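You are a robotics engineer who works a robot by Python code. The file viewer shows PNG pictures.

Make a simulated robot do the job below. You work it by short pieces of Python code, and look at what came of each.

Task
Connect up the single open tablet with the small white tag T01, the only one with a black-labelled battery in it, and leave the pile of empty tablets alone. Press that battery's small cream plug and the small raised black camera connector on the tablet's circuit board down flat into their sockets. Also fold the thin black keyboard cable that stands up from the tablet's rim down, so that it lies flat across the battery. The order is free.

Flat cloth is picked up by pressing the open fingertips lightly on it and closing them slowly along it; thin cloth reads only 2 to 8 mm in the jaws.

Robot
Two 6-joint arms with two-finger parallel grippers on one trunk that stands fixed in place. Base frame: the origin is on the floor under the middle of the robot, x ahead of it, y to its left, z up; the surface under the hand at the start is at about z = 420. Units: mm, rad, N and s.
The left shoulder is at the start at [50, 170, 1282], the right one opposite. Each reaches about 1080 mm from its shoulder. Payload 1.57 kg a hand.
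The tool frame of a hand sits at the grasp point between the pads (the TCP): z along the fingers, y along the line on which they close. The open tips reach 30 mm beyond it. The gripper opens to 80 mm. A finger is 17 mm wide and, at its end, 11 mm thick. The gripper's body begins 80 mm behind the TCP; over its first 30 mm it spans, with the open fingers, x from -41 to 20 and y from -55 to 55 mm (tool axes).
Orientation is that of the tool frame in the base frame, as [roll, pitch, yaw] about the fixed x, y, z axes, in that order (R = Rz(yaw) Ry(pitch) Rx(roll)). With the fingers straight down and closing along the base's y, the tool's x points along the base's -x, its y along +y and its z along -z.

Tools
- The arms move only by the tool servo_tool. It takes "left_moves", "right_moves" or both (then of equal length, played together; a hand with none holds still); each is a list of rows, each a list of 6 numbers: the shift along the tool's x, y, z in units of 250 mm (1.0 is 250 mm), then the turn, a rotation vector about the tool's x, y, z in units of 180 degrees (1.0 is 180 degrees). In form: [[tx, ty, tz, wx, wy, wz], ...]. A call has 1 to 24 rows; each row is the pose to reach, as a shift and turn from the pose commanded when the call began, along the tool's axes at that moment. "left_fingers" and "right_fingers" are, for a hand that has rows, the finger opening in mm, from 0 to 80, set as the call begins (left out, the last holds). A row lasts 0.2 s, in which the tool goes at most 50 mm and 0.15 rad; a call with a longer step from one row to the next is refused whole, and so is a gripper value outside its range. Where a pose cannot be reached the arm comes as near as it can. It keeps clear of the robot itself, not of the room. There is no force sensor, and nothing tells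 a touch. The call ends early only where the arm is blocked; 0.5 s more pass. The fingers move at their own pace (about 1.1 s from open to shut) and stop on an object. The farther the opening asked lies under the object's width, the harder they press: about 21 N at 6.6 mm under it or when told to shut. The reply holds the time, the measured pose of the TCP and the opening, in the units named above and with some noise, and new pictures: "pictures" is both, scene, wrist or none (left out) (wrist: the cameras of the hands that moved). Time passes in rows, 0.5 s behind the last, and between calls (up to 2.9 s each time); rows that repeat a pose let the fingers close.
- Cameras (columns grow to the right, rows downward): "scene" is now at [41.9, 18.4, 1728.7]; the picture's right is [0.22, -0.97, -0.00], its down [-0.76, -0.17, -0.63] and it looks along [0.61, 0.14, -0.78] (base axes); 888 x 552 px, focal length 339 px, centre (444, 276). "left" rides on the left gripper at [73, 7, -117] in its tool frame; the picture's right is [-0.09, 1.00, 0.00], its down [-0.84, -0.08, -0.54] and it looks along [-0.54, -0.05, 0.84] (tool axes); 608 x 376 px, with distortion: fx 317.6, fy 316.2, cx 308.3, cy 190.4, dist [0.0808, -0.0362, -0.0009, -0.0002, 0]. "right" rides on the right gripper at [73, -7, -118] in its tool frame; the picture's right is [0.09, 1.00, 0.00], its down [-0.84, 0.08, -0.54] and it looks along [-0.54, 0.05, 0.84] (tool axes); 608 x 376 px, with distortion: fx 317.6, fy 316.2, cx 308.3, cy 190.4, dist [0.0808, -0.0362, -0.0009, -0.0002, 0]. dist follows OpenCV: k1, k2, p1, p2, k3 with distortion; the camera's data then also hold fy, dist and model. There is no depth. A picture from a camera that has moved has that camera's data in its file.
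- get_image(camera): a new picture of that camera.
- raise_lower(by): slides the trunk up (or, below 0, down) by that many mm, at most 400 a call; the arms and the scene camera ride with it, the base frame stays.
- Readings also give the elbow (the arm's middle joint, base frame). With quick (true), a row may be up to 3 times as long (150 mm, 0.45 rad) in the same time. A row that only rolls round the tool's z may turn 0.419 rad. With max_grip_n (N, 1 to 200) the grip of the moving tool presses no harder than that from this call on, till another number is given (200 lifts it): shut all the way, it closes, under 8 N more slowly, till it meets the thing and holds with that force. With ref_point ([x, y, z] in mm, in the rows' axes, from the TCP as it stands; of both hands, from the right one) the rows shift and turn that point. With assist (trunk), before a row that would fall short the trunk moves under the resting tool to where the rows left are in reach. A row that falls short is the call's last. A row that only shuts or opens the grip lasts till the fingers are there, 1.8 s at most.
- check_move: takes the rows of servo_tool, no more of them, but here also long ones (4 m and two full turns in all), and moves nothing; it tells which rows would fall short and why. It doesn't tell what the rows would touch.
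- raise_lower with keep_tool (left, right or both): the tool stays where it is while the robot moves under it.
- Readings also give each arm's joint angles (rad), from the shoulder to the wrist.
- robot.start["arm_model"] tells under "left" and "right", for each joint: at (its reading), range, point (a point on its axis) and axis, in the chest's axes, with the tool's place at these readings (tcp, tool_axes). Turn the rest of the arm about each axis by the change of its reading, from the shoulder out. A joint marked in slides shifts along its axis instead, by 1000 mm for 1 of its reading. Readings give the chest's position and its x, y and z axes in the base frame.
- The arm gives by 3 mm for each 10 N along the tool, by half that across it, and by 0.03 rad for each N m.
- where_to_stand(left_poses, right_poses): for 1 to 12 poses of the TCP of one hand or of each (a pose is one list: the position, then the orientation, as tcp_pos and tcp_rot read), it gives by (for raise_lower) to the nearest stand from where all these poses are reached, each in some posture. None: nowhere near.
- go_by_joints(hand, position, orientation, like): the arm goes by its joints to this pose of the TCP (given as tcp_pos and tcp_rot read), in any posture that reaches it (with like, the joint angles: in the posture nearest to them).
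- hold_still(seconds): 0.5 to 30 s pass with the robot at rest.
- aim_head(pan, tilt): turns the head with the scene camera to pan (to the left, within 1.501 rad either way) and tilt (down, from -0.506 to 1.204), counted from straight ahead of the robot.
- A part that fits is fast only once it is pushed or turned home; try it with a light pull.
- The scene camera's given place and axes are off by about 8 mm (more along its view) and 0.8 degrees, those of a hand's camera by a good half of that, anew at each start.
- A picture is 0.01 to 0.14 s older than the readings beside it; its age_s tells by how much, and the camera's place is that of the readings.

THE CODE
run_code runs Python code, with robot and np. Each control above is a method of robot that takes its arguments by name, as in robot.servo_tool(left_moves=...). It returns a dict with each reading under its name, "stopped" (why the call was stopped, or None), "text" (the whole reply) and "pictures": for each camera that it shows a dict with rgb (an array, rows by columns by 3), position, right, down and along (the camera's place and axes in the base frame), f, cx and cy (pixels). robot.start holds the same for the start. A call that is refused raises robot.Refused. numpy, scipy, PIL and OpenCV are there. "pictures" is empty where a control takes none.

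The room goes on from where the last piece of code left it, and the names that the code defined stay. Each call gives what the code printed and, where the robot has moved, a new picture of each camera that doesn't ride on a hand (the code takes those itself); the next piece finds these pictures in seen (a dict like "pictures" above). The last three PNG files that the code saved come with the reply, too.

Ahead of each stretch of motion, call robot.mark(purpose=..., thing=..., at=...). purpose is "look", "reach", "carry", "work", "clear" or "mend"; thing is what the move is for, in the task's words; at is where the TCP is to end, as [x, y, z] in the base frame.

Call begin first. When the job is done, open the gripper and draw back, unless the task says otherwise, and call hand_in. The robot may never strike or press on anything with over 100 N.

Request:
begin()

```text
The code runs in /workdir/runs/start0.
time: 0.0
left_tcp_pos: [792.4, 170.4, 1061.5]
left_tcp_rot: [3.141, 0.0, 3.142]
left_gripper_width: 80.0
left_joint angles: [0.0, 0.0, 0.155, 0.187, 0.0, -1.571, 0.0]
left_elbow: [691.3, 167.1, 1281.6]
right_tcp_pos: [780.9, -218.4, 1061.1]
right_tcp_rot: [-3.141, -0.001, 3.14]
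right_gripper_width: 80.1
right_joint angles: [0.066, 0.0, 0.143, 0.188, 0.0, -1.571, -0.066]
right_elbow: [681.0, -211.9, 1282.8]
trunk travel left (down, up): [-787.0, 183.0]
chest position: [0.7, -0.6, 1281.2]
chest axes: [[1.0, 0.0004, -0.0009], [-0.0004, 1.0, 0.0001], [0.0009, -0.0001, 1.0]]
head pan, tilt: [0.227, 0.892]
at 0 s; pictures: scene
```

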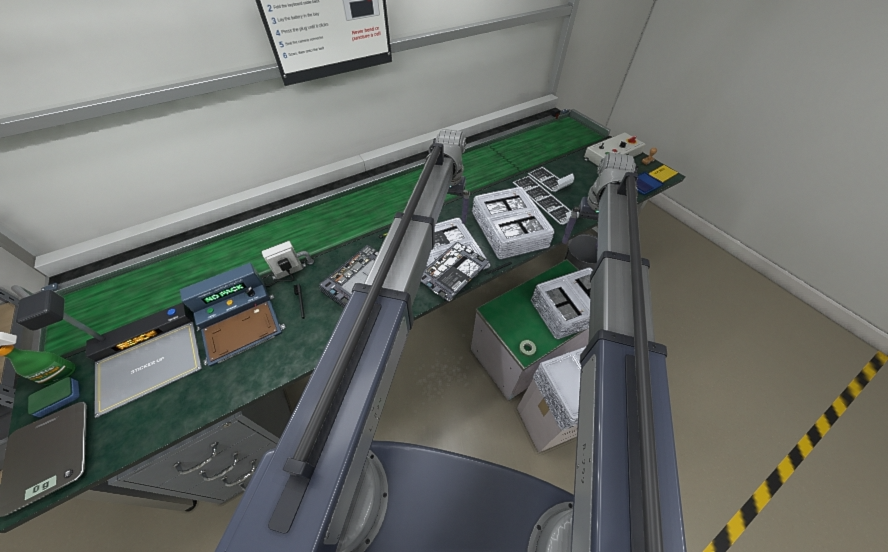

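```python
from PIL import Image
import json
print(robot.start.keys())
print({k:v for k,v in robot.start.items() if k not in('pictures','text')})
P={}
for c in ['scene','left','right']:
    r=robot.get_image(camera=c)
    p=r['pictures'][c]; P[c]=p
    print(c,{k:v for k,v in p.items() if k!='rgb'})
    im=Image.fromarray(p['rgb'])
    if c=='scene':
        im=im.crop((300,140,640,340)).resize((1360,800),Image.LANCZOS)
    else: im=im.resize((1216,752),Image.LANCZOS)
    im.save(c+'.png')
```

```text
dict_keys(['stopped', 'text', 'time', 'left_tcp_pos', 'left_tcp_rot', 'left_gripper_width', 'left_joint angles', 'left_elbow', 'right_tcp_pos', 'right_tcp_rot', 'right_gripper_width', 'right_joint angles', 'right_elbow', 'trunk travel left (down, up)', 'chest position', 'chest axes', 'head pan, tilt', 'pictures', 'arm_model'])
{'stopped': None, 'time': 0.0, 'left_tcp_pos': [792.4, 170.4, 1061.5], 'left_tcp_rot': [3.141, 0.0, 3.142], 'left_gripper_width': 80.0, 'left_joint angles': [0.0, 0.0, 0.155, 0.187, 0.0, -1.571, 0.0], 'left_elbow': [691.3, 167.1, 1281.6], 'right_tcp_pos': [780.9, -218.4, 1061.1], 'right_tcp_rot': [-3.141, -0.001, 3.14], 'right_gripper_width': 80.1, 'right_joint angles': [0.066, 0.0, 0.143, 0.188, 0.0, -1.571, -0.066], 'right_elbow': [681.0, -211.9, 1282.8], 'trunk travel left (down, up)': [-787.0, 183.0], 'chest position': [0.7, -0.6, 1281.2], 'chest axes': [[1.0, 0.0004, -0.0009], [-0.0004, 1.0, 0.0001], [0.0009, -0.0001, 1.0]], 'head pan, tilt': [0.227, 0.892], 'arm_model': {'left': {'at': [0.0, 0.0, 0.15499, 0.18762, 0.0, -1.5708, 0.0], 'range': [[-1.8675, 1.8675], [0.0, 0.0], [0.0, 0.24435], [0.0, 0.24435], [-2.86234, 2.86234], [-2.00713, 2.00713], [-3.00197, 3.00197]], 'point': [[48.9, 170.1, -109.3], [48.8, 170.1, 0.7], [483.8, 170.1, 1.1], [691.4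, 170.1, 1.3], [691.4, 170.1, 1.3], [791.4, 170.1, 1.4], [791.5, 170.1, -63.6]], 'axis': [[-0.0009, 0.0001, 1.0], [0.0, 0.0, 0.0], [1.0, 0.0, 0.0009], [1.0, 0.0, 0.0009], [-1.0, 0.0, -0.0009], [0.0, -1.0, 0.0], [-0.0008, 0.0, 1.0]], 'slides': [False, False, True, True, False, False, False], 'tcp': [791.6, 170.1, -218.6], 'tool_axes': [[-1.0, 0.0, -0.0008], [0.0, 1.0, 0.0], [0.0008, 0.0, -1.0]]}, 'right': {'at': [0.06615, 0.0, 0.14277, 0.18797, 0.0, -1.5708, -0.0665], 'range': [[-1.8675, 1.8675], [0.0, 0.0], [0.0, 0.24435], [0.0, 0.24435], [-2.86234, 2.86234], [-2.00713, 2.00713], [-3.00197, 3.00197]], 'point': [[48.9, -169.9, -109.3], [48.8, -169.9, 0.7], [470.6, -197.9, 1.1], [678.2, -211.6, 1.3], [678.2, -211.6, 1.3], [778.0, -218.2, 1.4], [778.1, -218.2, -63.6]], 'axis': [[0.0009, -0.0001, -1.0], [0.0, 0.0, 0.0], [0.9978, -0.0661, 0.0009], [0.9978, -0.0661, 0.0009], [0.9978, -0.0661, 0.0009], [-0.0661, -0.9978, 0.0], [0.001, -0.0001, -1.0]], 'slides': [False, False, True, True, False, False, False], 'tcp': [778.2, -218.2, -218.6], 'tool_axes': [[-1.0, -0.0004, -0.001], [-0.0004, 1.0, -0.0001], [0.001, -0.0001, -1.0]]}}}
scene {'position': array([  41.9,   18.4, 1728.7]), 'right': array([ 2.248e-01, -9.744e-01, -3.000e-04]), 'down': array([-0.7593, -0.175 , -0.6267]), 'along': array([ 0.6106,  0.1411, -0.7792]), 'f': 338.7, 'cx': 444.0, 'cy': 276.0, 'age_s': 0.109}
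left {'position': array([ 720.8,  177.6, 1177.9]), 'right': array([9.070e-02, 9.959e-01, 5.000e-04]), 'down': array([ 0.8376, -0.0766,  0.541 ]), 'along': array([ 0.5388, -0.0486, -0.841 ]), 'f': 317.6, 'cx': 308.3, 'cy': 190.4, 'fy': 316.2, 'dist': array([ 0.0808, -0.0362, -0.0009, -0.0002,  0.    ]), 'model': 'radial', 'age_s': 0.128}
right {'position': array([ 707.5, -223.9, 1178. ]), 'right': array([-9.310e-02,  9.957e-01,  2.000e-04]), 'down': array([0.8377, 0.0783, 0.5405]), 'along': array([ 0.5381,  0.0505, -0.8413]), 'f': 317.6, 'cx': 308.3, 'cy': 190.4, 'fy': 316.2, 'dist': array([ 0.0808, -0.0362, -0.0009, -0.0002,  0.    ]), 'model': 'radial', 'age_s': 0.115}
at 0 s; pictures: scene.png, left.png, right.png
```

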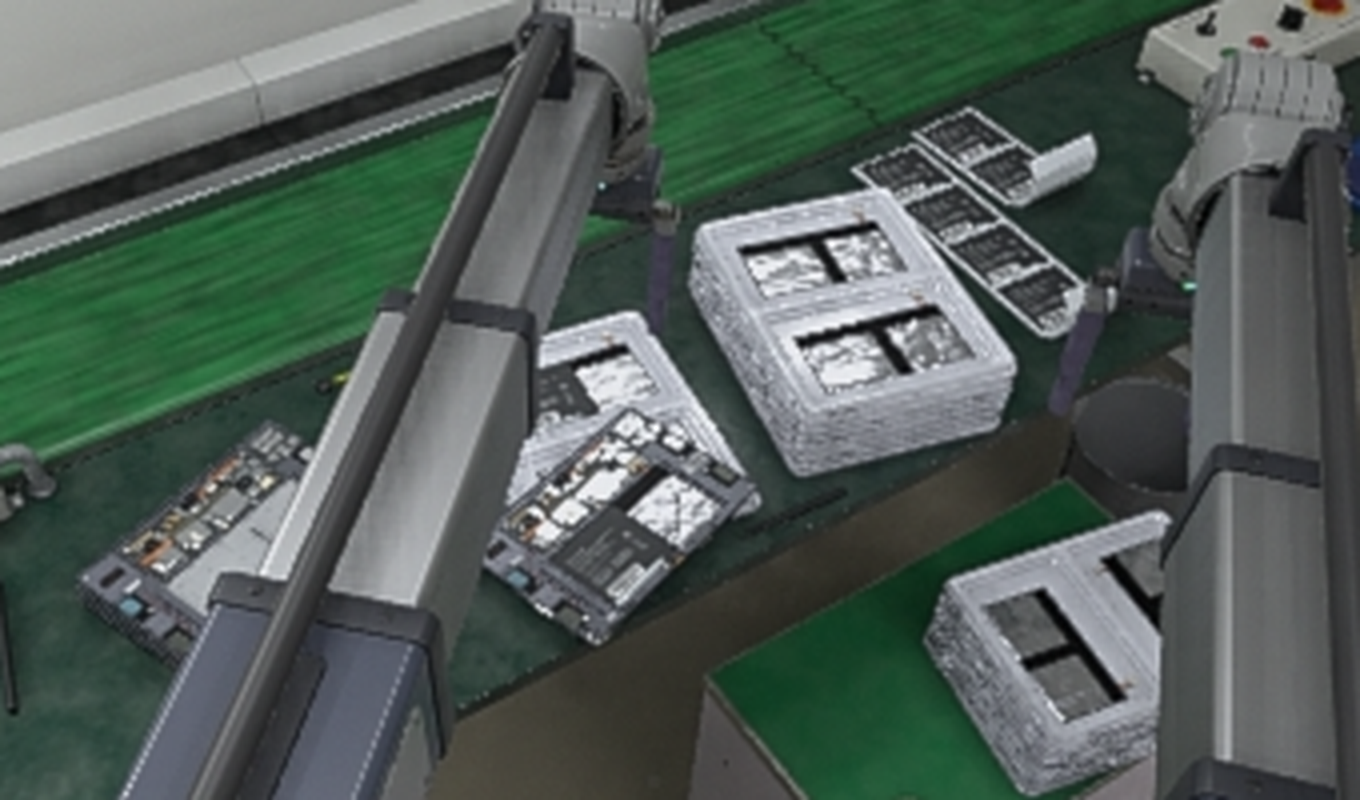

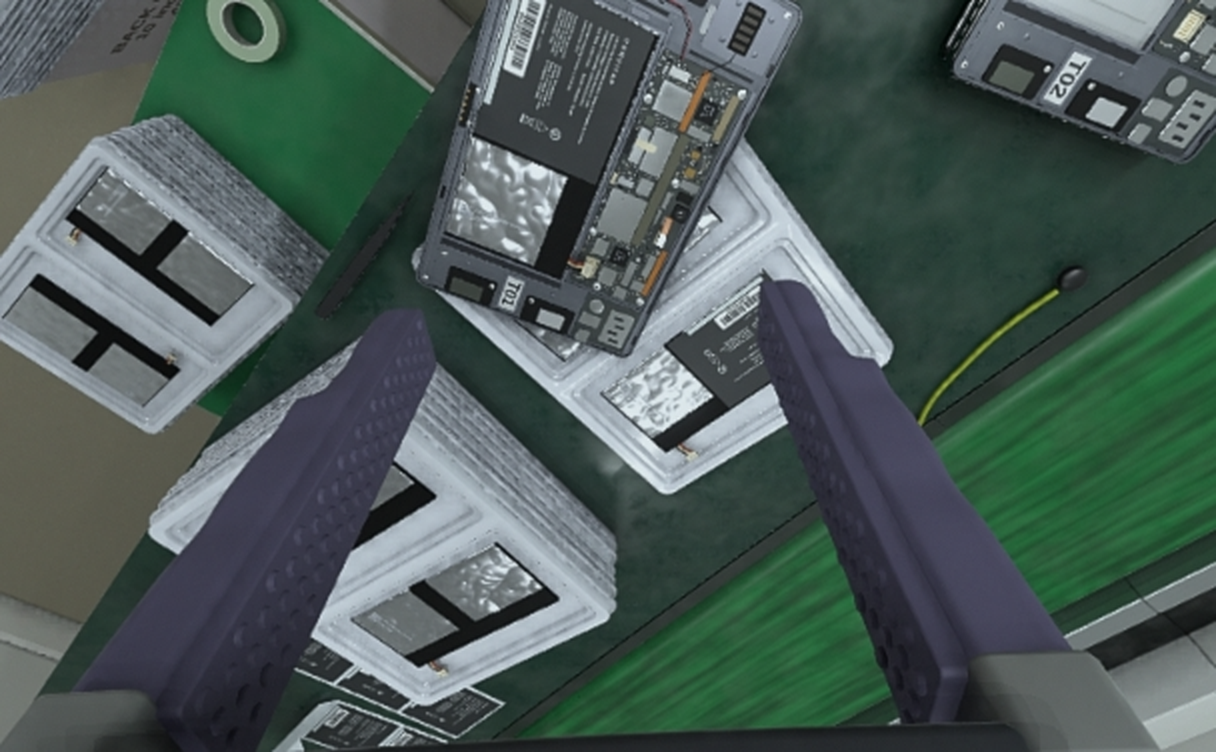

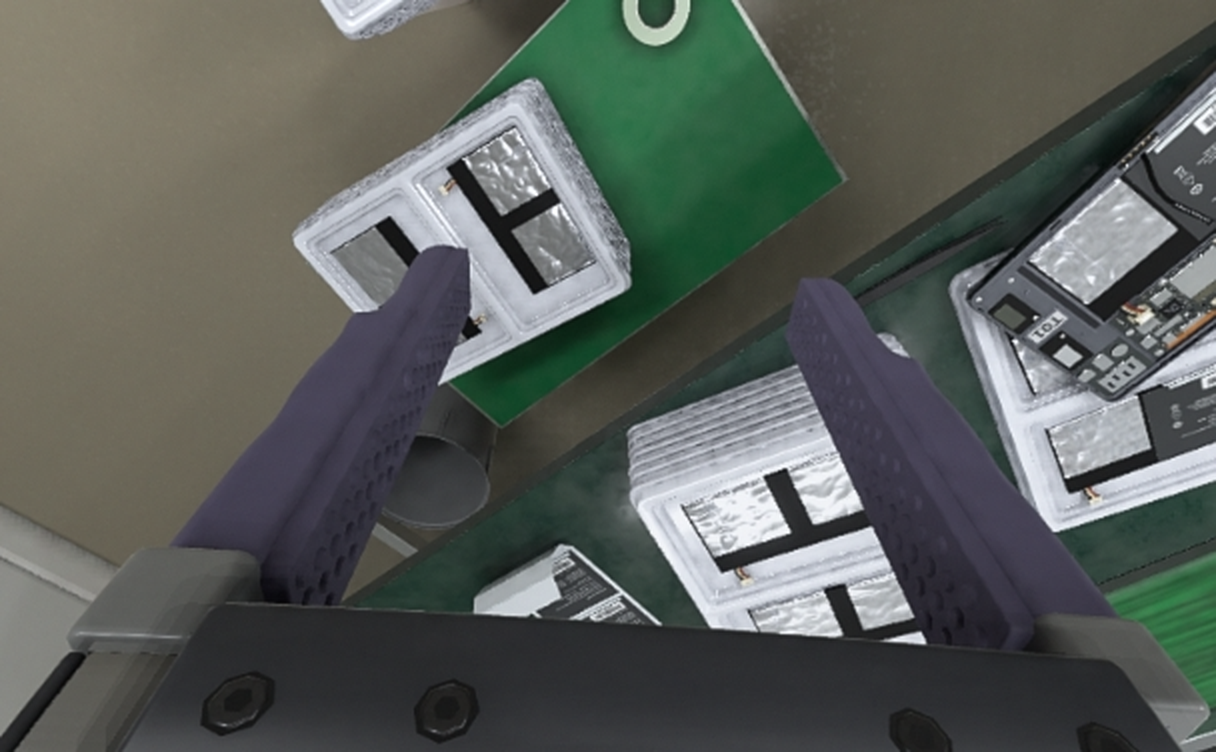

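```python
import cv2
from scipy.spatial.transform import Rotation as Rot
def Kd(p):
    K=np.array([[p['f'],0,p['cx']],[0,p.get('fy',p['f']),p['cy']],[0,0,1.]])
    return K,np.array(p.get('dist',np.zeros(5)),float)
def Rc(p):
    M=np.array([p['right'],p['down'],p['along']],float).T
    u,s,vt=np.linalg.svd(M); return u@vt
def ray(p,uv):
    K,d=Kd(p)
    n=cv2.undistortPoints(np.array([[uv]],float),K,d)[0,0]
    v=Rc(p)@np.array([n[0],n[1],1.]); return np.array(p['position'],float),v/np.linalg.norm(v)
def proj(p,X):
    K,d=Kd(p); X=np.atleast_2d(np.array(X,float))
    Xc=(X-p['position'])@Rc(p)
    return cv2.projectPoints(Xc,np.zeros(3),np.zeros(3),K,d)[0][:,0]
def tri(obs):
    A=np.zeros((3,3));b=np.zeros(3);rs=[]
    for p,uv in obs:
        o,v=ray(p,uv);M=np.eye(3)-np.outer(v,v);A+=M;b+=M@o;rs.append((o,v))
    X=np.linalg.solve(A,b)
    return X,[float(np.linalg.norm(np.cross(X-o,v))) for o,v in rs]
def onz(p,uv,z):
    o,v=ray(p,uv); return o+v*(z-o[2])/v[2]
from PIL import ImageDraw
def crop(p,box,s,name,grid=10,gain=1.0):
    a=p['rgb']
    if gain!=1.0: a=(255*(a/255.)**(1/gain)).astype(np.uint8)
    im=Image.fromarray(a).crop(box).resize(((box[2]-box[0])*s,(box[3]-box[1])*s),Image.BICUBIC)
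    d=ImageDraw.Draw(im)
    if grid:
        for u in range((box[0]//grid+1)*grid,box[2],grid):
            x=(u-box[0]+.5)*s; d.line([x,0,x,8],fill=(255,255,0)); d.text((x+2,8),str(u),fill=(255,255,0))
        for v in range((box[1]//grid+1)*grid,box[3],grid):
            y=(v-box[1]+.5)*s; d.line([0,y,8,y],fill=(255,255,0)); d.text((10,y-5),str(v),fill=(255,255,0))
    im.save(name); return im
crop(P['left'],(195,0,415,190),6,'a.png')
crop(P['right'],(470,20,608,210),6,'b.png')
crop(P['scene'],(410,230,500,310),12,'c.png')
```

```text
at 0 s; pictures: a.png, b.png, c.png
```

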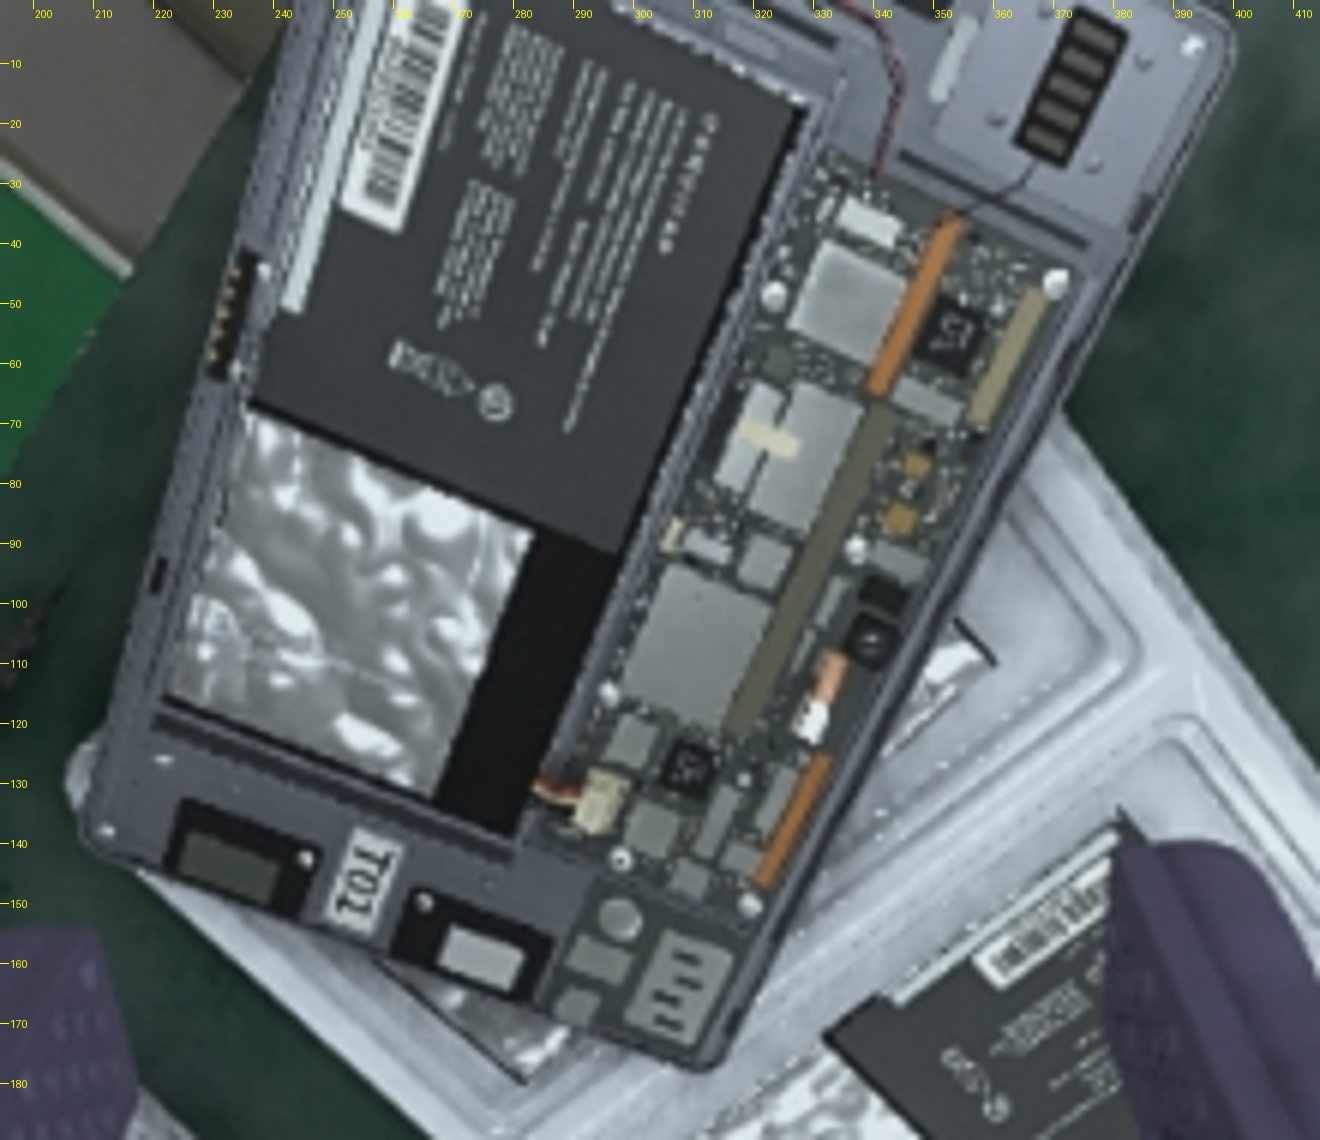

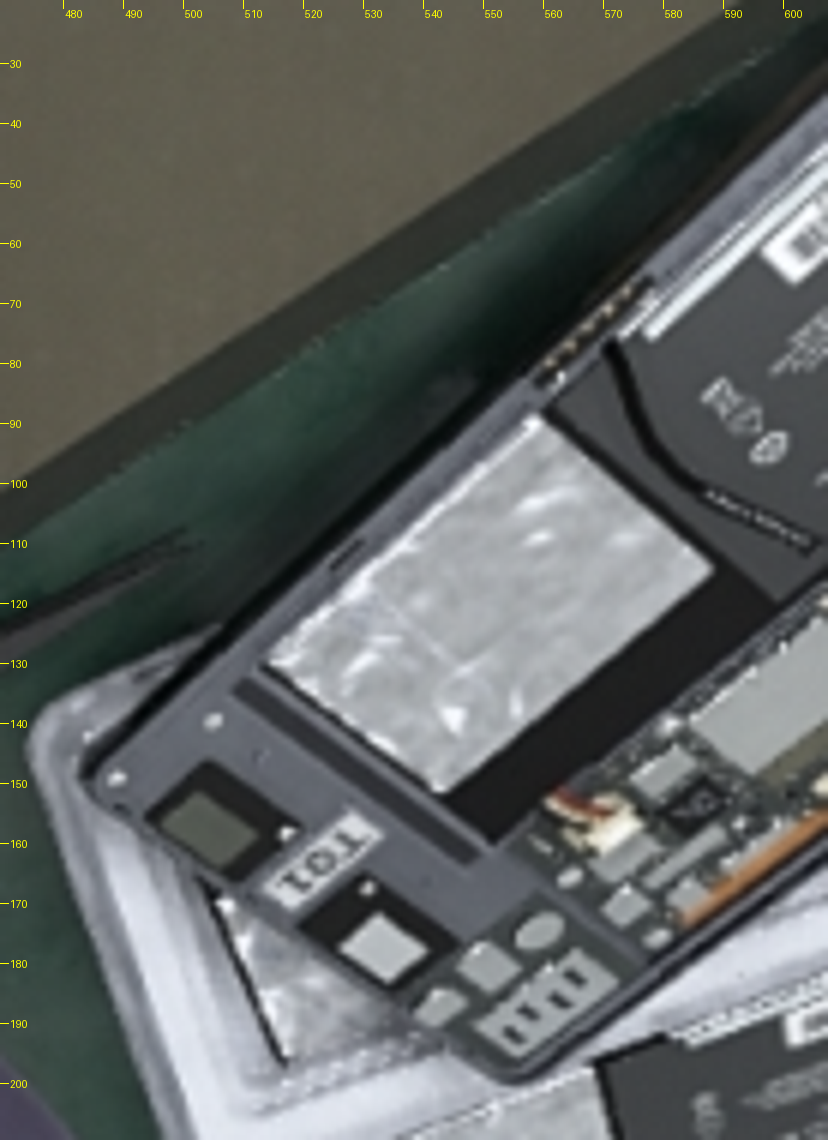

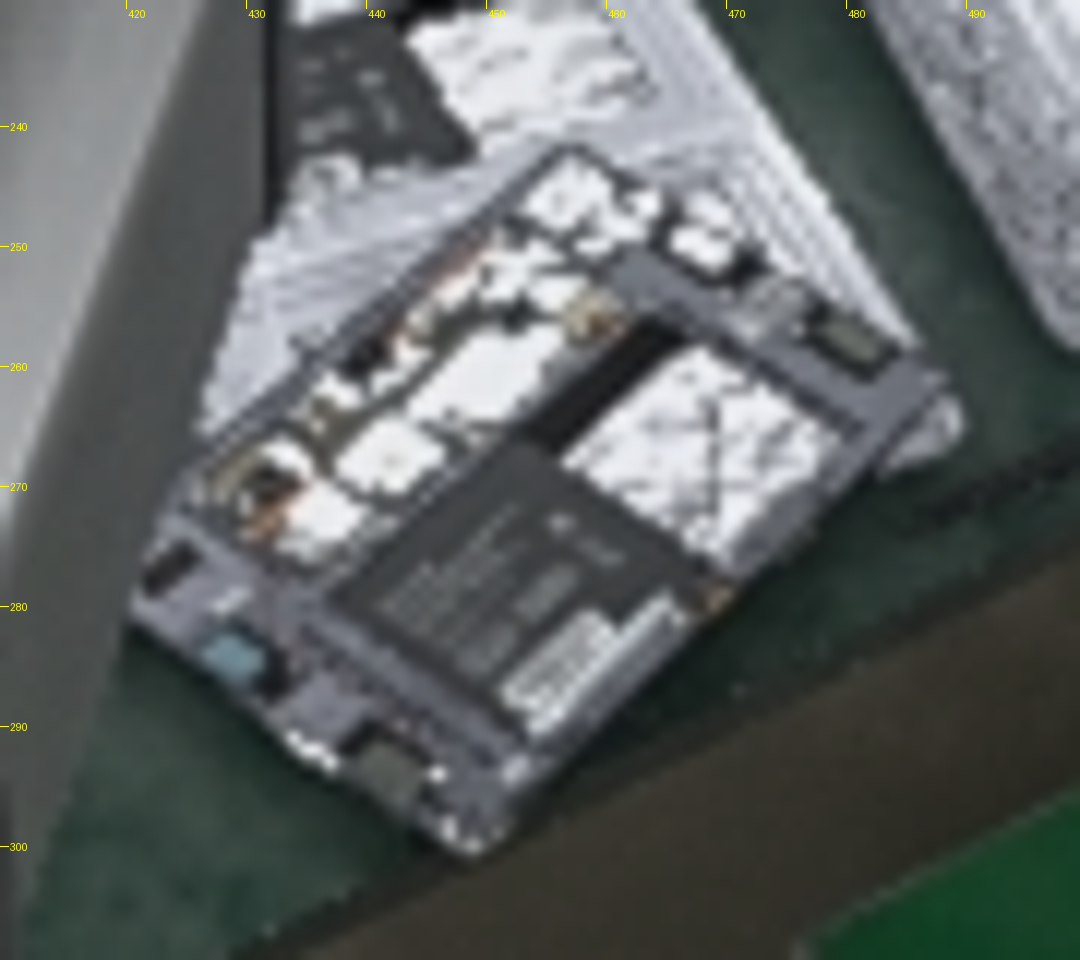

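```python
L,Rr,S=P['left'],P['right'],P['scene']
pairs={'tag':((255.3,146),(523,163.5)),'s1':((212.3,138),(489,149)),'s2':((245.5,142.5),(517.3,158.3)),'s3':((265.3,149.7),(530.7,167.5)),
's4':((298,142.7),(564.5,165.7)),'s5':((319.5,150.3),(579,175.7)),'s6':((296,115),(581,140)),'s7':((221.8,126),(505,139.5)),'foilc':((283.3,88),(588.5,114.3)),'pogo':((233.7,61),(562.5,82.7)),'plug':((294.3,133),(571,157.5)),'logo':((277,66.5),(597.5,94))}
for k,(a,b) in pairs.items():
    X,e=tri([(L,a),(Rr,b)]);print(k,X.round(1),np.round(e,1),proj(S,X).round(1))
```

```text
tag [893.5  89.9 781.3] [3. 3.] [[476.6 258.5]]
s1 [876.4  35.7 781.8] [3.5 3.5] [[490.3 264.3]]
s2 [886.4  78.1 782.4] [3.4 3.4] [[479.4 260.3]]
s3 [899.  102.6 782. ] [3.6 3.6] [[473.5 256.8]]
s4 [893.5 147.8 779.9] [3.7 3.7] [[461.4 256.2]]
s5 [907.4 176.  779.7] [3.9 3.9] [[454.8 252.4]]
s6 [855.4 149.4 778.9] [3.7 3.7] [[459.  263.8]]
s7 [861.8  51.6 780.1] [3.3 3.3] [[485.4 266.8]]
foilc [820.5 137.9 780.2] [3.3 3.3] [[460.2 271.1]]
pogo [785.5  85.  781.4] [3. 3.] [[472.9 280.9]]
plug [877.9 144.9 784.8] [3.1 3.1] [[461.4 258.5]]
logo [795.4 133.9 780.4] [3.3 3.3] [[459.9 276.5]]
at 0 s; pictures: none, as the robot has not moved
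```

```python
def ortho(p,z,c,ax,w,h,s=4,name=None,gain=1.0,grid=10):
    # picture right = ax, picture up = z x ax
    ax=np.array([ax[0],ax[1],0.]);ax/=np.linalg.norm(ax);ay=np.cross([0,0,1.],ax)
    us=(np.arange(int(w*s))+.5)/s-w/2;vs=h/2-(np.arange(int(h*s))+.5)/s
    U,V=np.meshgrid(us,vs)
    X=np.array([c[0],c[1],z])+U[...,None]*ax+V[...,None]*ay
    K,d=Kd(p);Xc=(X.reshape(-1,3)-p['position'])@Rc(p)
    x=Xc[:,0]/Xc[:,2];y=Xc[:,1]/Xc[:,2];r2=x*x+y*y
    f=1+d[0]*r2+d[1]*r2*r2
    xd=x*f+2*d[2]*x*y+d[3]*(r2+2*x*x);yd=y*f+d[2]*(r2+2*y*y)+2*d[3]*x*y
    mu=(K[0,0]*xd+K[0,2]);mv=(K[1,1]*yd+K[1,2])
    bad=(r2>2.5)|(Xc[:,2]<=0);mu[bad]=-10
    a=p['rgb']
    if gain!=1.0: a=(255*(a/255.)**(1/gain)).astype(np.uint8)
    o=cv2.remap(np.ascontiguousarray(a),mu.reshape(U.shape).astype(np.float32),mv.reshape(U.shape).astype(np.float32),cv2.INTER_CUBIC)
    im=Image.fromarray(o);dr=ImageDraw.Draw(im)
    if grid:
        for u in np.arange(-(w//2//grid)*grid,w/2,grid):
            x=(u+w/2)*s;dr.line([x,0,x,8],fill=(255,255,0));dr.text((x+2,8),'%d'%u,fill=(255,255,0))
        for v in np.arange(-(h//2//grid)*grid,h/2,grid):
            y=(h/2-v)*s;dr.line([0,y,8,y],fill=(255,255,0));dr.text((10,y-5),'%d'%v,fill=(255,255,0))
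    if name: im.save(name)
    return im
ortho(L,780,(800,100),(0,-1),600,500,2,'a.png',grid=50)
ortho(S,780,(800,0),(0,-1),1000,700,1.3,'b.png',grid=50)
ortho(Rr,780,(800,-100),(0,-1),700,500,2,'c.png',grid=50)
for dz in [10,30,60,120,240]:
    try:
        r=robot.check_move(left_moves=[[0,0,dz/250,0,0,0]]);print(dz,r['text'])
    except Exception as e: print(dz,e)
print(robot.where_to_stand(left_poses=[[878,145,815,3.141,0,3.141]])['text'])
```

```text
10 left hand would fall short: row 1 (row 1: the arm can't take that pose from this posture; short by 10.0 mm and 0.0 rad; no clear posture reaches the last pose from here; with assist the robot looks for a place from which the rows are in reach)
30 left hand would fall short: row 1 (row 1: the arm can't take that pose from this posture; short by 30.0 mm and 0.0 rad; no clear posture reaches the last pose from here; with assist the robot looks for a place from which the rows are in reach)
60 left hand would fall short: row 1 (row 1: the arm can't take that pose from this posture; short by 60.0 mm and 0.0 rad; no clear posture reaches the last pose from here; with assist the robot looks for a place from which the rows are in reach)
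120 left hand would fall short: row 1 (row 1: the arm can't take that pose from this posture; short by 119.0 mm and 0.0 rad; no clear posture reaches the last pose from here; with assist the robot looks for a place from which the rows are in reach)
240 left hand would fall short: row 1 (row 1: the arm can't take that pose from this posture; short by 239.0 mm and 0.0 rad; no clear posture reaches the last pose from here; with assist the robot looks for a place from which the rows are in reach)
by: None
at 0 s; pictures: scene, a.png, b.png, c.png
```

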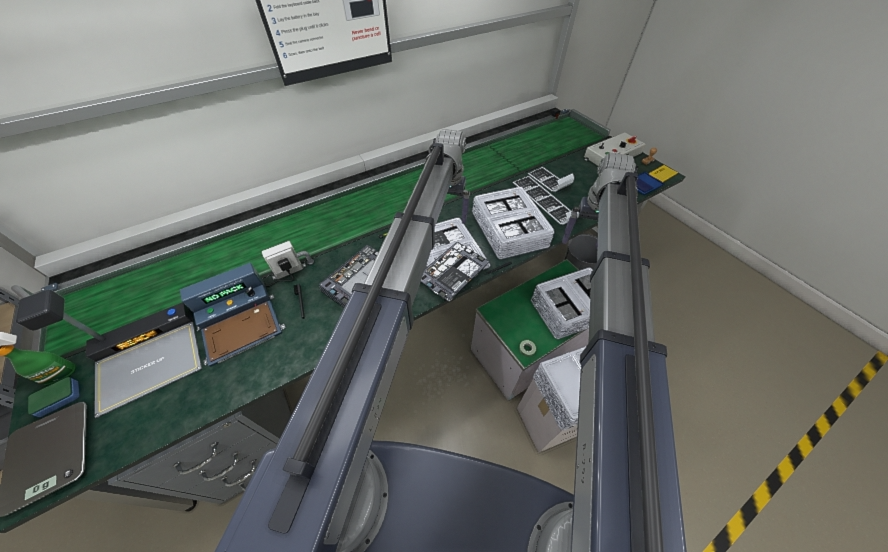

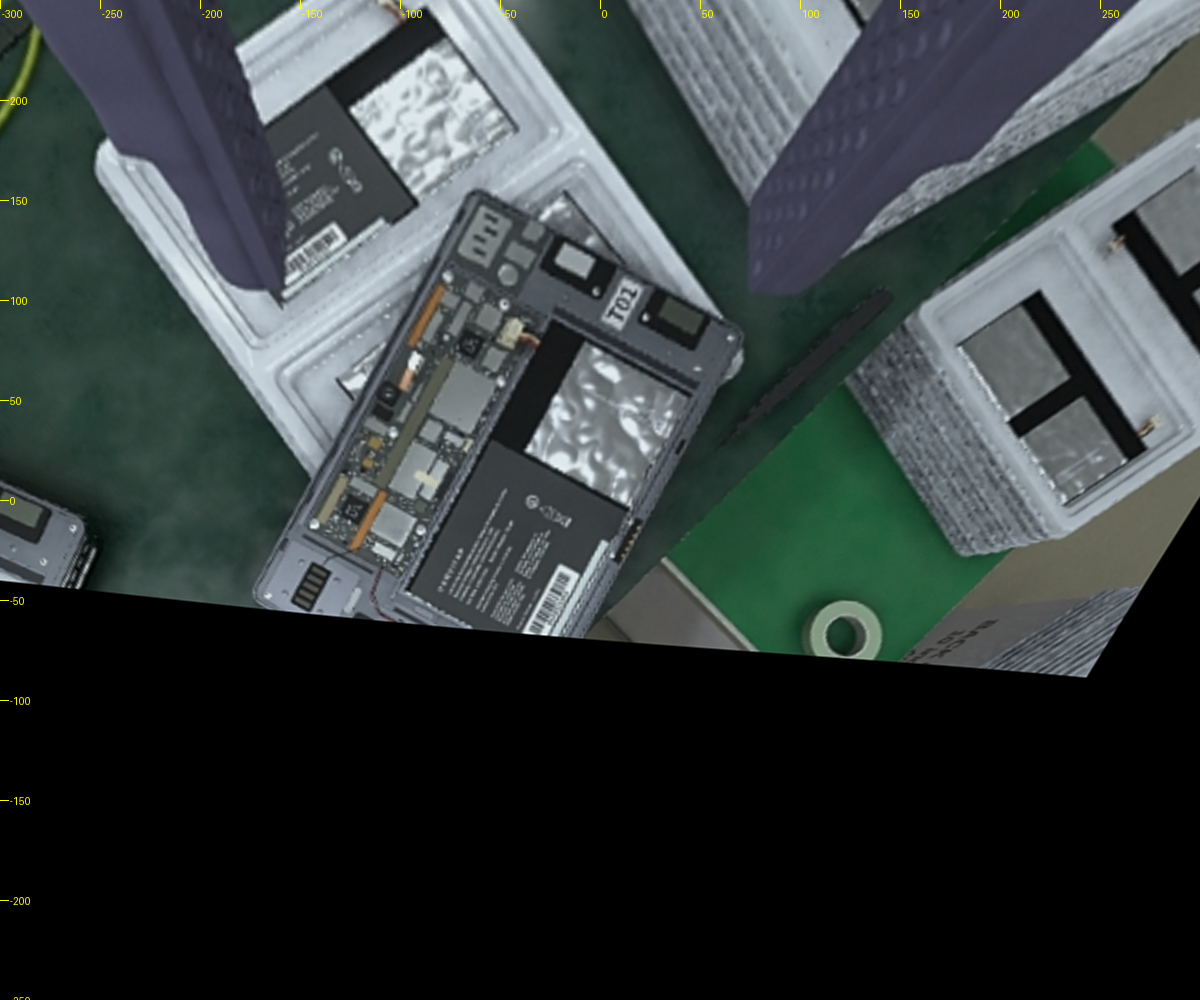

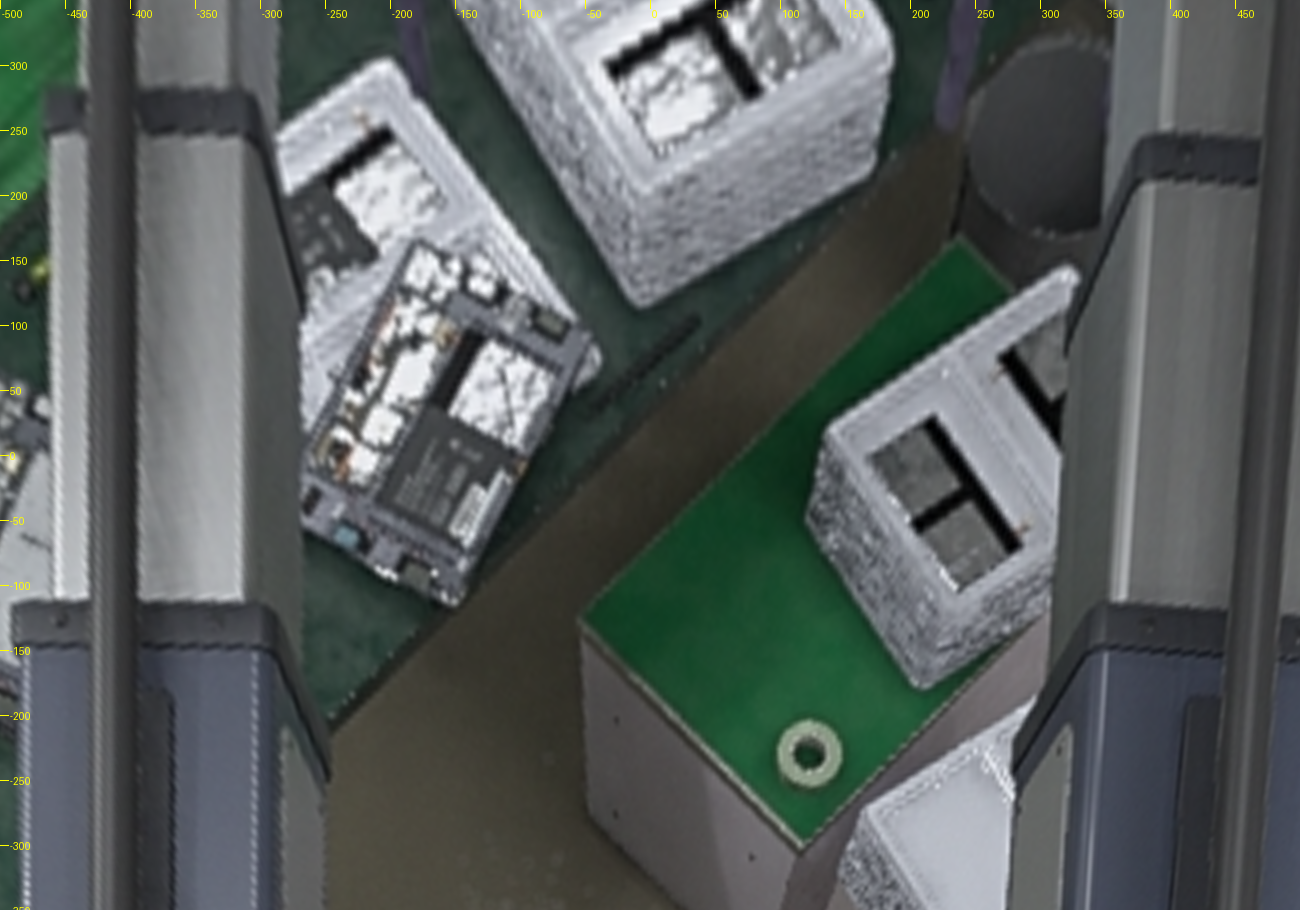

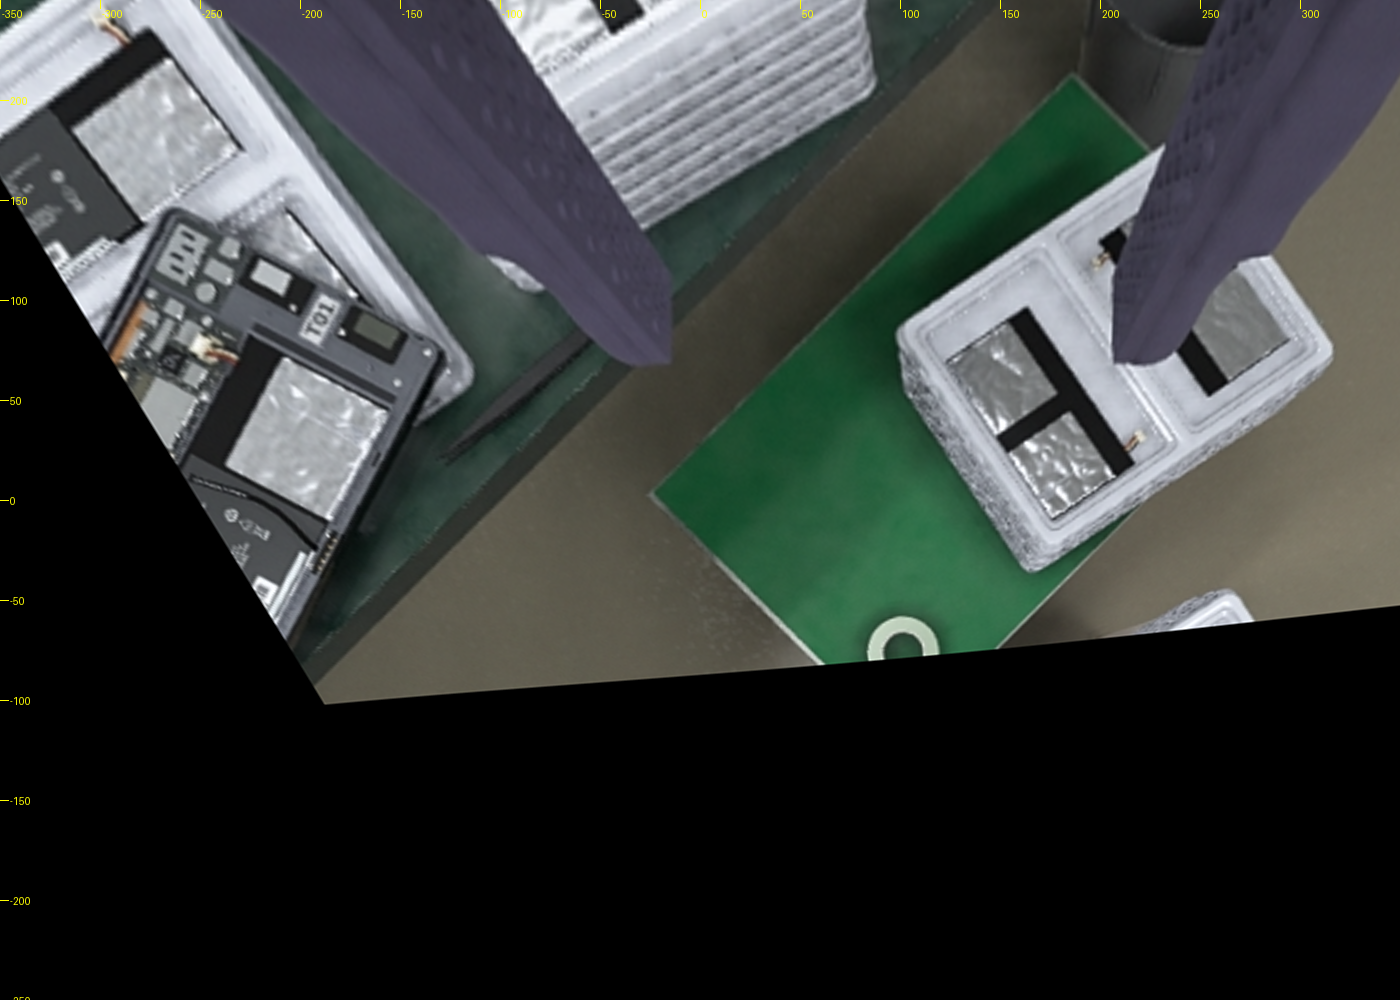

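```python
def grab(c,n=6):
    ps=[robot.get_image(camera=c)['pictures'][c] for i in range(n)]
    p=dict(ps[-1]);p['rgb']=np.mean([q['rgb'] for q in ps],0).round().astype(np.uint8)
    for k in['position','right','down','along']: p[k]=np.mean([q[k] for q in ps],0)
    p['spread']=np.ptp([q['position'] for q in ps],axis=0)
    return p
L0=grab('left');R0=grab('right');S0=grab('scene')
print(L0['spread'],L0['position'],R0['position'])
crop(L0,(200,25,280,115),12,'a.png',gain=1.6)
crop(L0,(280,85,360,155),14,'b.png',gain=1.3)
crop(R0,(540,50,608,130),12,'c.png',gain=1.6)
for pose in ([792.4,170.4,961.5,3.141,0,3.141],[792.4,170.4,861.5,3.141,0,3.141],[878,145,861.5,3.141,0,3.141],[878,145,815,3.141,0.3,3.141]):
    print(pose,robot.where_to_stand(left_poses=[pose])['text'])
print(robot.check_move(left_moves=[[-80/250,-25/250,0,0,0,0.2]])['text'])
```

```text
[0. 0. 0.] [ 720.8  177.6 1177.9] [ 707.5 -223.9 1178. ]
[792.4, 170.4, 961.5, 3.141, 0, 3.141] by: -100.0
[792.4, 170.4, 861.5, 3.141, 0, 3.141] by: -200.0
[878, 145, 861.5, 3.141, 0, 3.141] by: None
[878, 145, 815, 3.141, 0.3, 3.141] by: None
every row is in reach
at 0 s; pictures: scene, a.png, b.png, c.png
```

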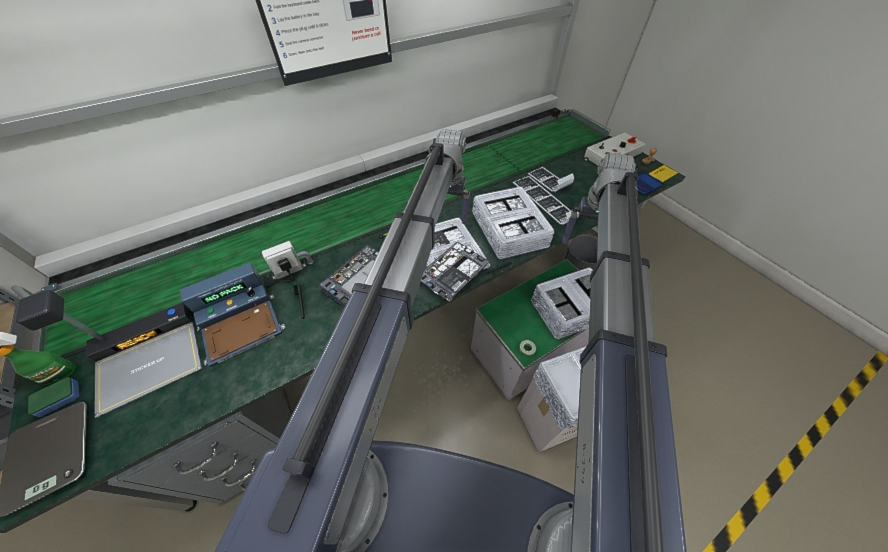

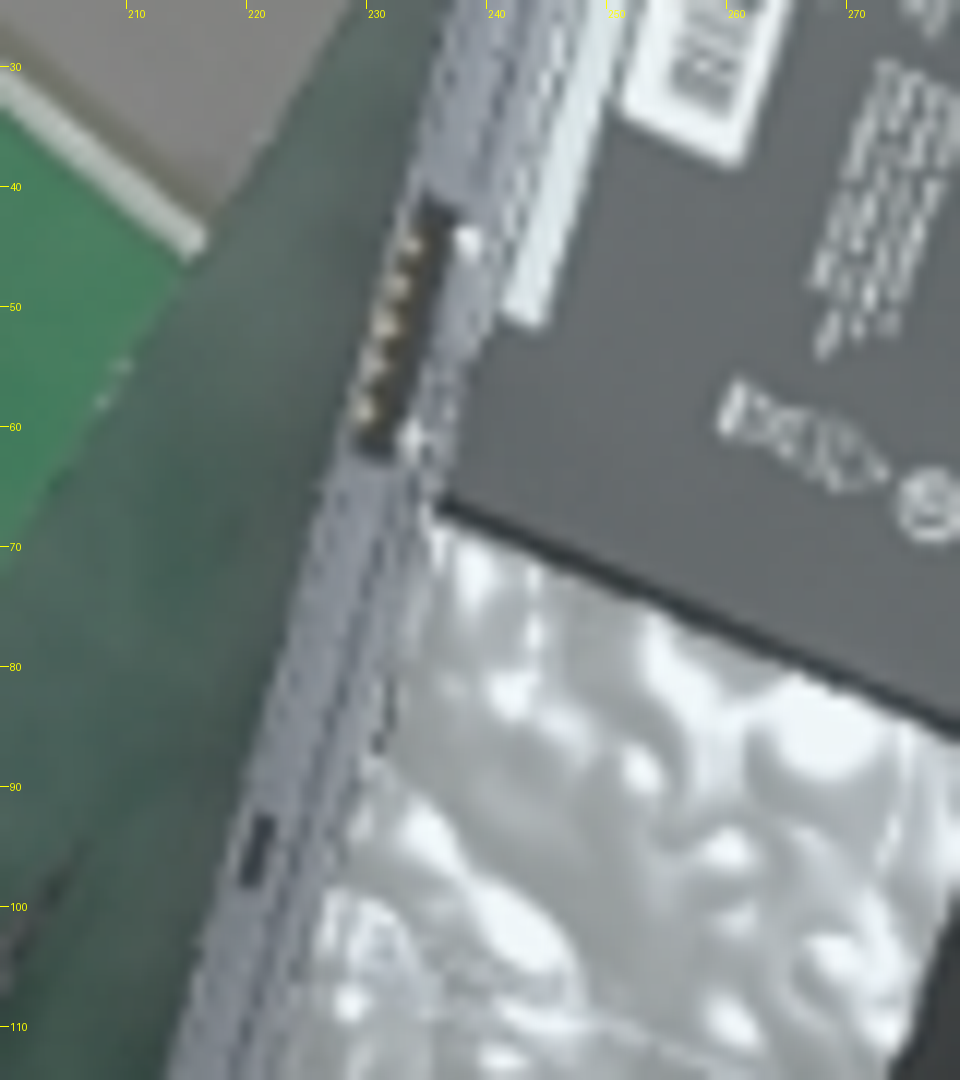

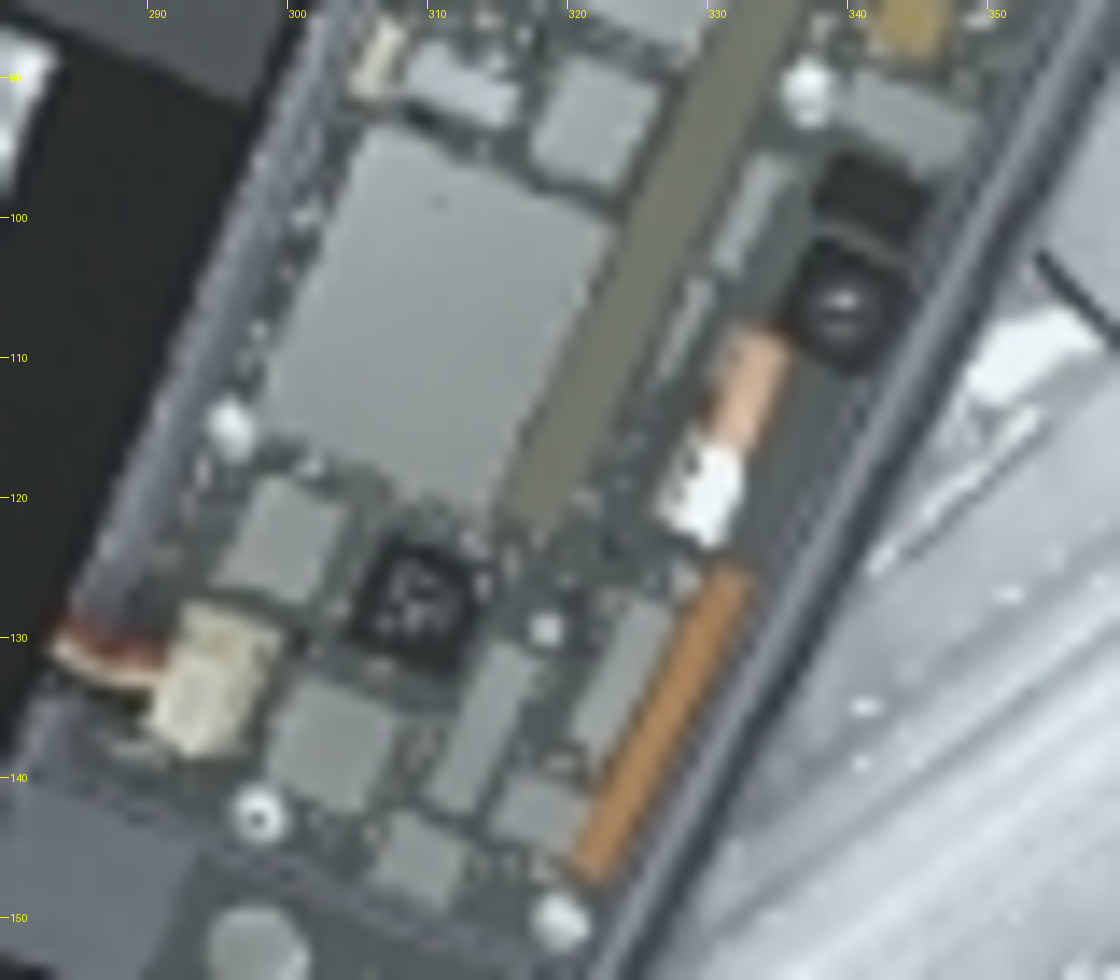

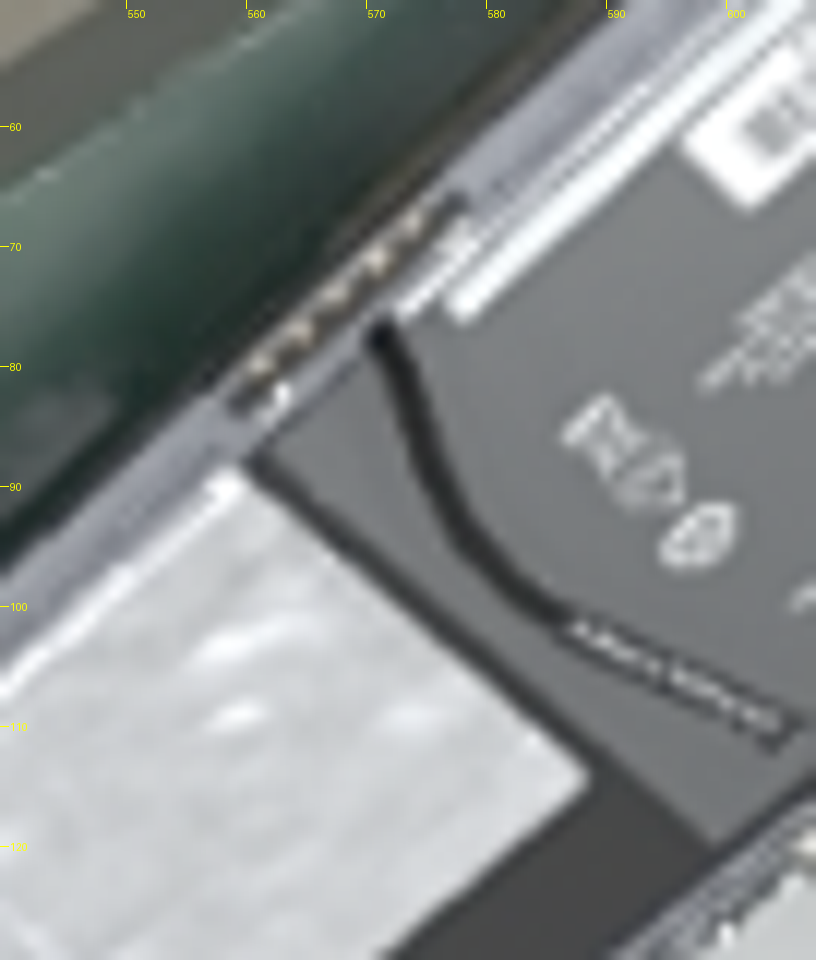

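```python
tip,e=tri([(L0,(231,88)),(R0,(605.5,111))]);print('tip',tip.round(1),e)
root,e=tri([(L0,(238.5,53)),(R0,(571,77))]);print('root',root.round(1),e)
c1=onz(L0,(221.5,115.5),780);c2=onz(L0,(279.5,138.5),780);c3=onz(L0,(328.5,17),780)
print(c1,c2,c3)
a=(c2-c3);a/=np.linalg.norm(a);b=np.cross([0,0,1],a);print(a,b,(c2-c1)/np.linalg.norm(c2-c1),np.degrees(np.arctan2(a[1],a[0])))
d=tip-root;print('tip rel',d@a,d@b,d[2],np.linalg.norm(d))
n=np.cross(a,d);n/=np.linalg.norm(n)
o0,v0=ray(R0,(571,77));r0=o0+v0*((root-o0)@n)/(v0@n)
for uv in [(571,77),(573.5,83),(575.5,89),(578,94),(582,98),(587,101.5),(596,106),(605.5,111)]:
    o,v=ray(R0,uv);X=o+v*((root-o)@n)/(v@n);d=X-r0;print(uv,round(d@a,1),round(d@b,1),round(d[2],1))
print(proj(S0,[root,tip]))
```

```text
tip [797.9  92.  847.4] [3.9932935406223518, 3.9932935406221146]
root [778.2  92.  780.2] [2.542000471329493, 2.5420004713292146]
[851.51391739  54.25530815 780.        ] [889.26714824 123.61713461 780.        ] [754.21577948 196.78052725 780.        ]
[ 0.87926315 -0.47633634  0.        ] [ 0.47633634  0.87926315 -0.        ] [0.47806638 0.87832371 0.        ] -28.446394904639604
tip rel 17.351390839533256 9.385017016794142 67.17722295176907 70.01377430180038
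(571, 77) 0.0 0.0 0.0
(573.5, 83) 4.5 1.3 9.4
(575.5, 89) 9.2 2.5 18.0
(578, 94) 12.6 3.6 25.9
(582, 98) 14.5 4.7 33.8
(587, 101.5) 15.5 5.8 41.9
(596, 106) 15.7 7.5 54.0
(605.5, 111) 16.1 9.3 66.3
[[470.56264232 282.34001982]
 [472.7807522  265.87713185]]
at 0 s; pictures: none, as the robot has not moved
```

```python
def Rm(rpy): return Rot.from_euler('xyz',rpy).as_matrix()
def Rdown(yaw): return Rot.from_euler('z',yaw).as_matrix()@np.diag([-1.,1,-1])
ST={'r':robot.start}
CMD={'p':np.array(robot.start['left_tcp_pos']),'R':Rdown(0)}
def show(r):
    ST['r']=r
    print('t',r['time'],'stopped',r['stopped'],'tcp',r['left_tcp_pos'],r['left_tcp_rot'],'w',r['left_gripper_width'],'chest',r['chest position'],'q',r['left_joint angles'])
def rows_for(poses):
    out=[]
    for p,R in poses:
        t=CMD['R'].T@(np.array(p)-CMD['p'])/250
        w=Rot.from_matrix(CMD['R'].T@R).as_rotvec()/np.pi
        out.append([float(x) for x in np.r_[t,w]])
    return out
def line(p1,R1=None,n=8):
    R0_=CMD['R'];R1=R0_ if R1 is None else R1
    w=Rot.from_matrix(R0_.T@R1).as_rotvec();out=[]
    for i in range(1,n+1):
        s=i/n;s=s*s*(3-2*s)
        out.append((CMD['p']+s*(np.array(p1)-CMD['p']),R0_@Rot.from_rotvec(s*w).as_matrix()))
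    return out
def play(poses,**kw):
    r=robot.servo_tool(left_moves=rows_for(poses),**kw)
    CMD['p']=np.array(poses[-1][0],float);CMD['R']=poses[-1][1]
    show(r)
    if r['stopped']: print(r['text'])
    return r
def lift(by):
    r=robot.raise_lower(by=float(by));CMD['p']=CMD['p']+[0,0,by];show(r)
    if r['stopped']: print(r['text'])
    return r
V={'0':L0};L0['tcp']=np.array(robot.start['left_tcp_pos']);L0['rot']=robot.start['left_tcp_rot']
def view(k,n=5):
    p=grab('left',n);p['tcp']=np.array(ST['r']['left_tcp_pos']);p['rot']=ST['r']['left_tcp_rot'];V[k]=p
    print(k,'cam',p['position'].round(1),p['spread']);return p
yawT=np.arctan2(a[1],a[0])
tgt=root+14*a-32*b;tgt[2]=CMD['p'][2]
ps=line(tgt,Rdown(yawT),7)
print(robot.check_move(left_moves=rows_for(ps))['text'])
robot.mark(purpose='reach',thing='keyboard cable',at=[float(tgt[0]),float(tgt[1]),840.])
r=play(ps,left_fingers=0)
p=view('1');crop(p,(0,0,608,376),2,'a.png',grid=50)
r=lift(-130)
p=view('2');crop(p,(0,0,608,376),2,'b.png',grid=50)
print(r['text'])
```

```text
every row is in reach
t 1.9 stopped None tcp [775.7, 56.4, 1059.6] [3.141, -0.006, 2.641] w 0.0 chest [0.6, -0.7, 1281.2] q [-0.157, 0.0, 0.152, 0.183, -0.003, -1.574, -0.344]
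1 cam [ 714.    96.6 1178.5] [0. 0. 0.]
t 4.0 stopped None tcp [775.8, 58.0, 929.7] [3.141, -0.006, 2.643] w 0.0 chest [1.3, -0.2, 1151.4] q [-0.155, 0.0, 0.152, 0.183, -0.003, -1.574, -0.344]
2 cam [ 713.2   97.2 1047.4] [0. 0. 0.]
time: 4.0
left_tcp_pos: [775.8, 58.0, 929.7]
left_tcp_rot: [3.141, -0.006, 2.643]
left_gripper_width: 0.0
left_joint angles: [-0.155, 0.0, 0.152, 0.183, -0.003, -1.574, -0.344]
left_elbow: [675.0, 71.4, 1152.0]
right_tcp_pos: [779.4, -218.9, 930.2]
right_tcp_rot: [-3.141, -0.003, 3.142]
right_gripper_width: 80.1
right_joint angles: [0.066, 0.0, 0.143, 0.188, 0.0, -1.571, -0.068]
right_elbow: [679.9, -211.5, 1152.6]
trunk travel left (down, up): [-657.0, 313.0]
chest position: [1.3, -0.2, 1151.4]
chest axes: [[1.0, 0.0, -0.0008], [0.0, 1.0, 0.0002], [0.0008, -0.0002, 1.0]]
head pan, tilt: [0.227, 0.892]
at 4 s; pictures: scene, a.png, b.png
```

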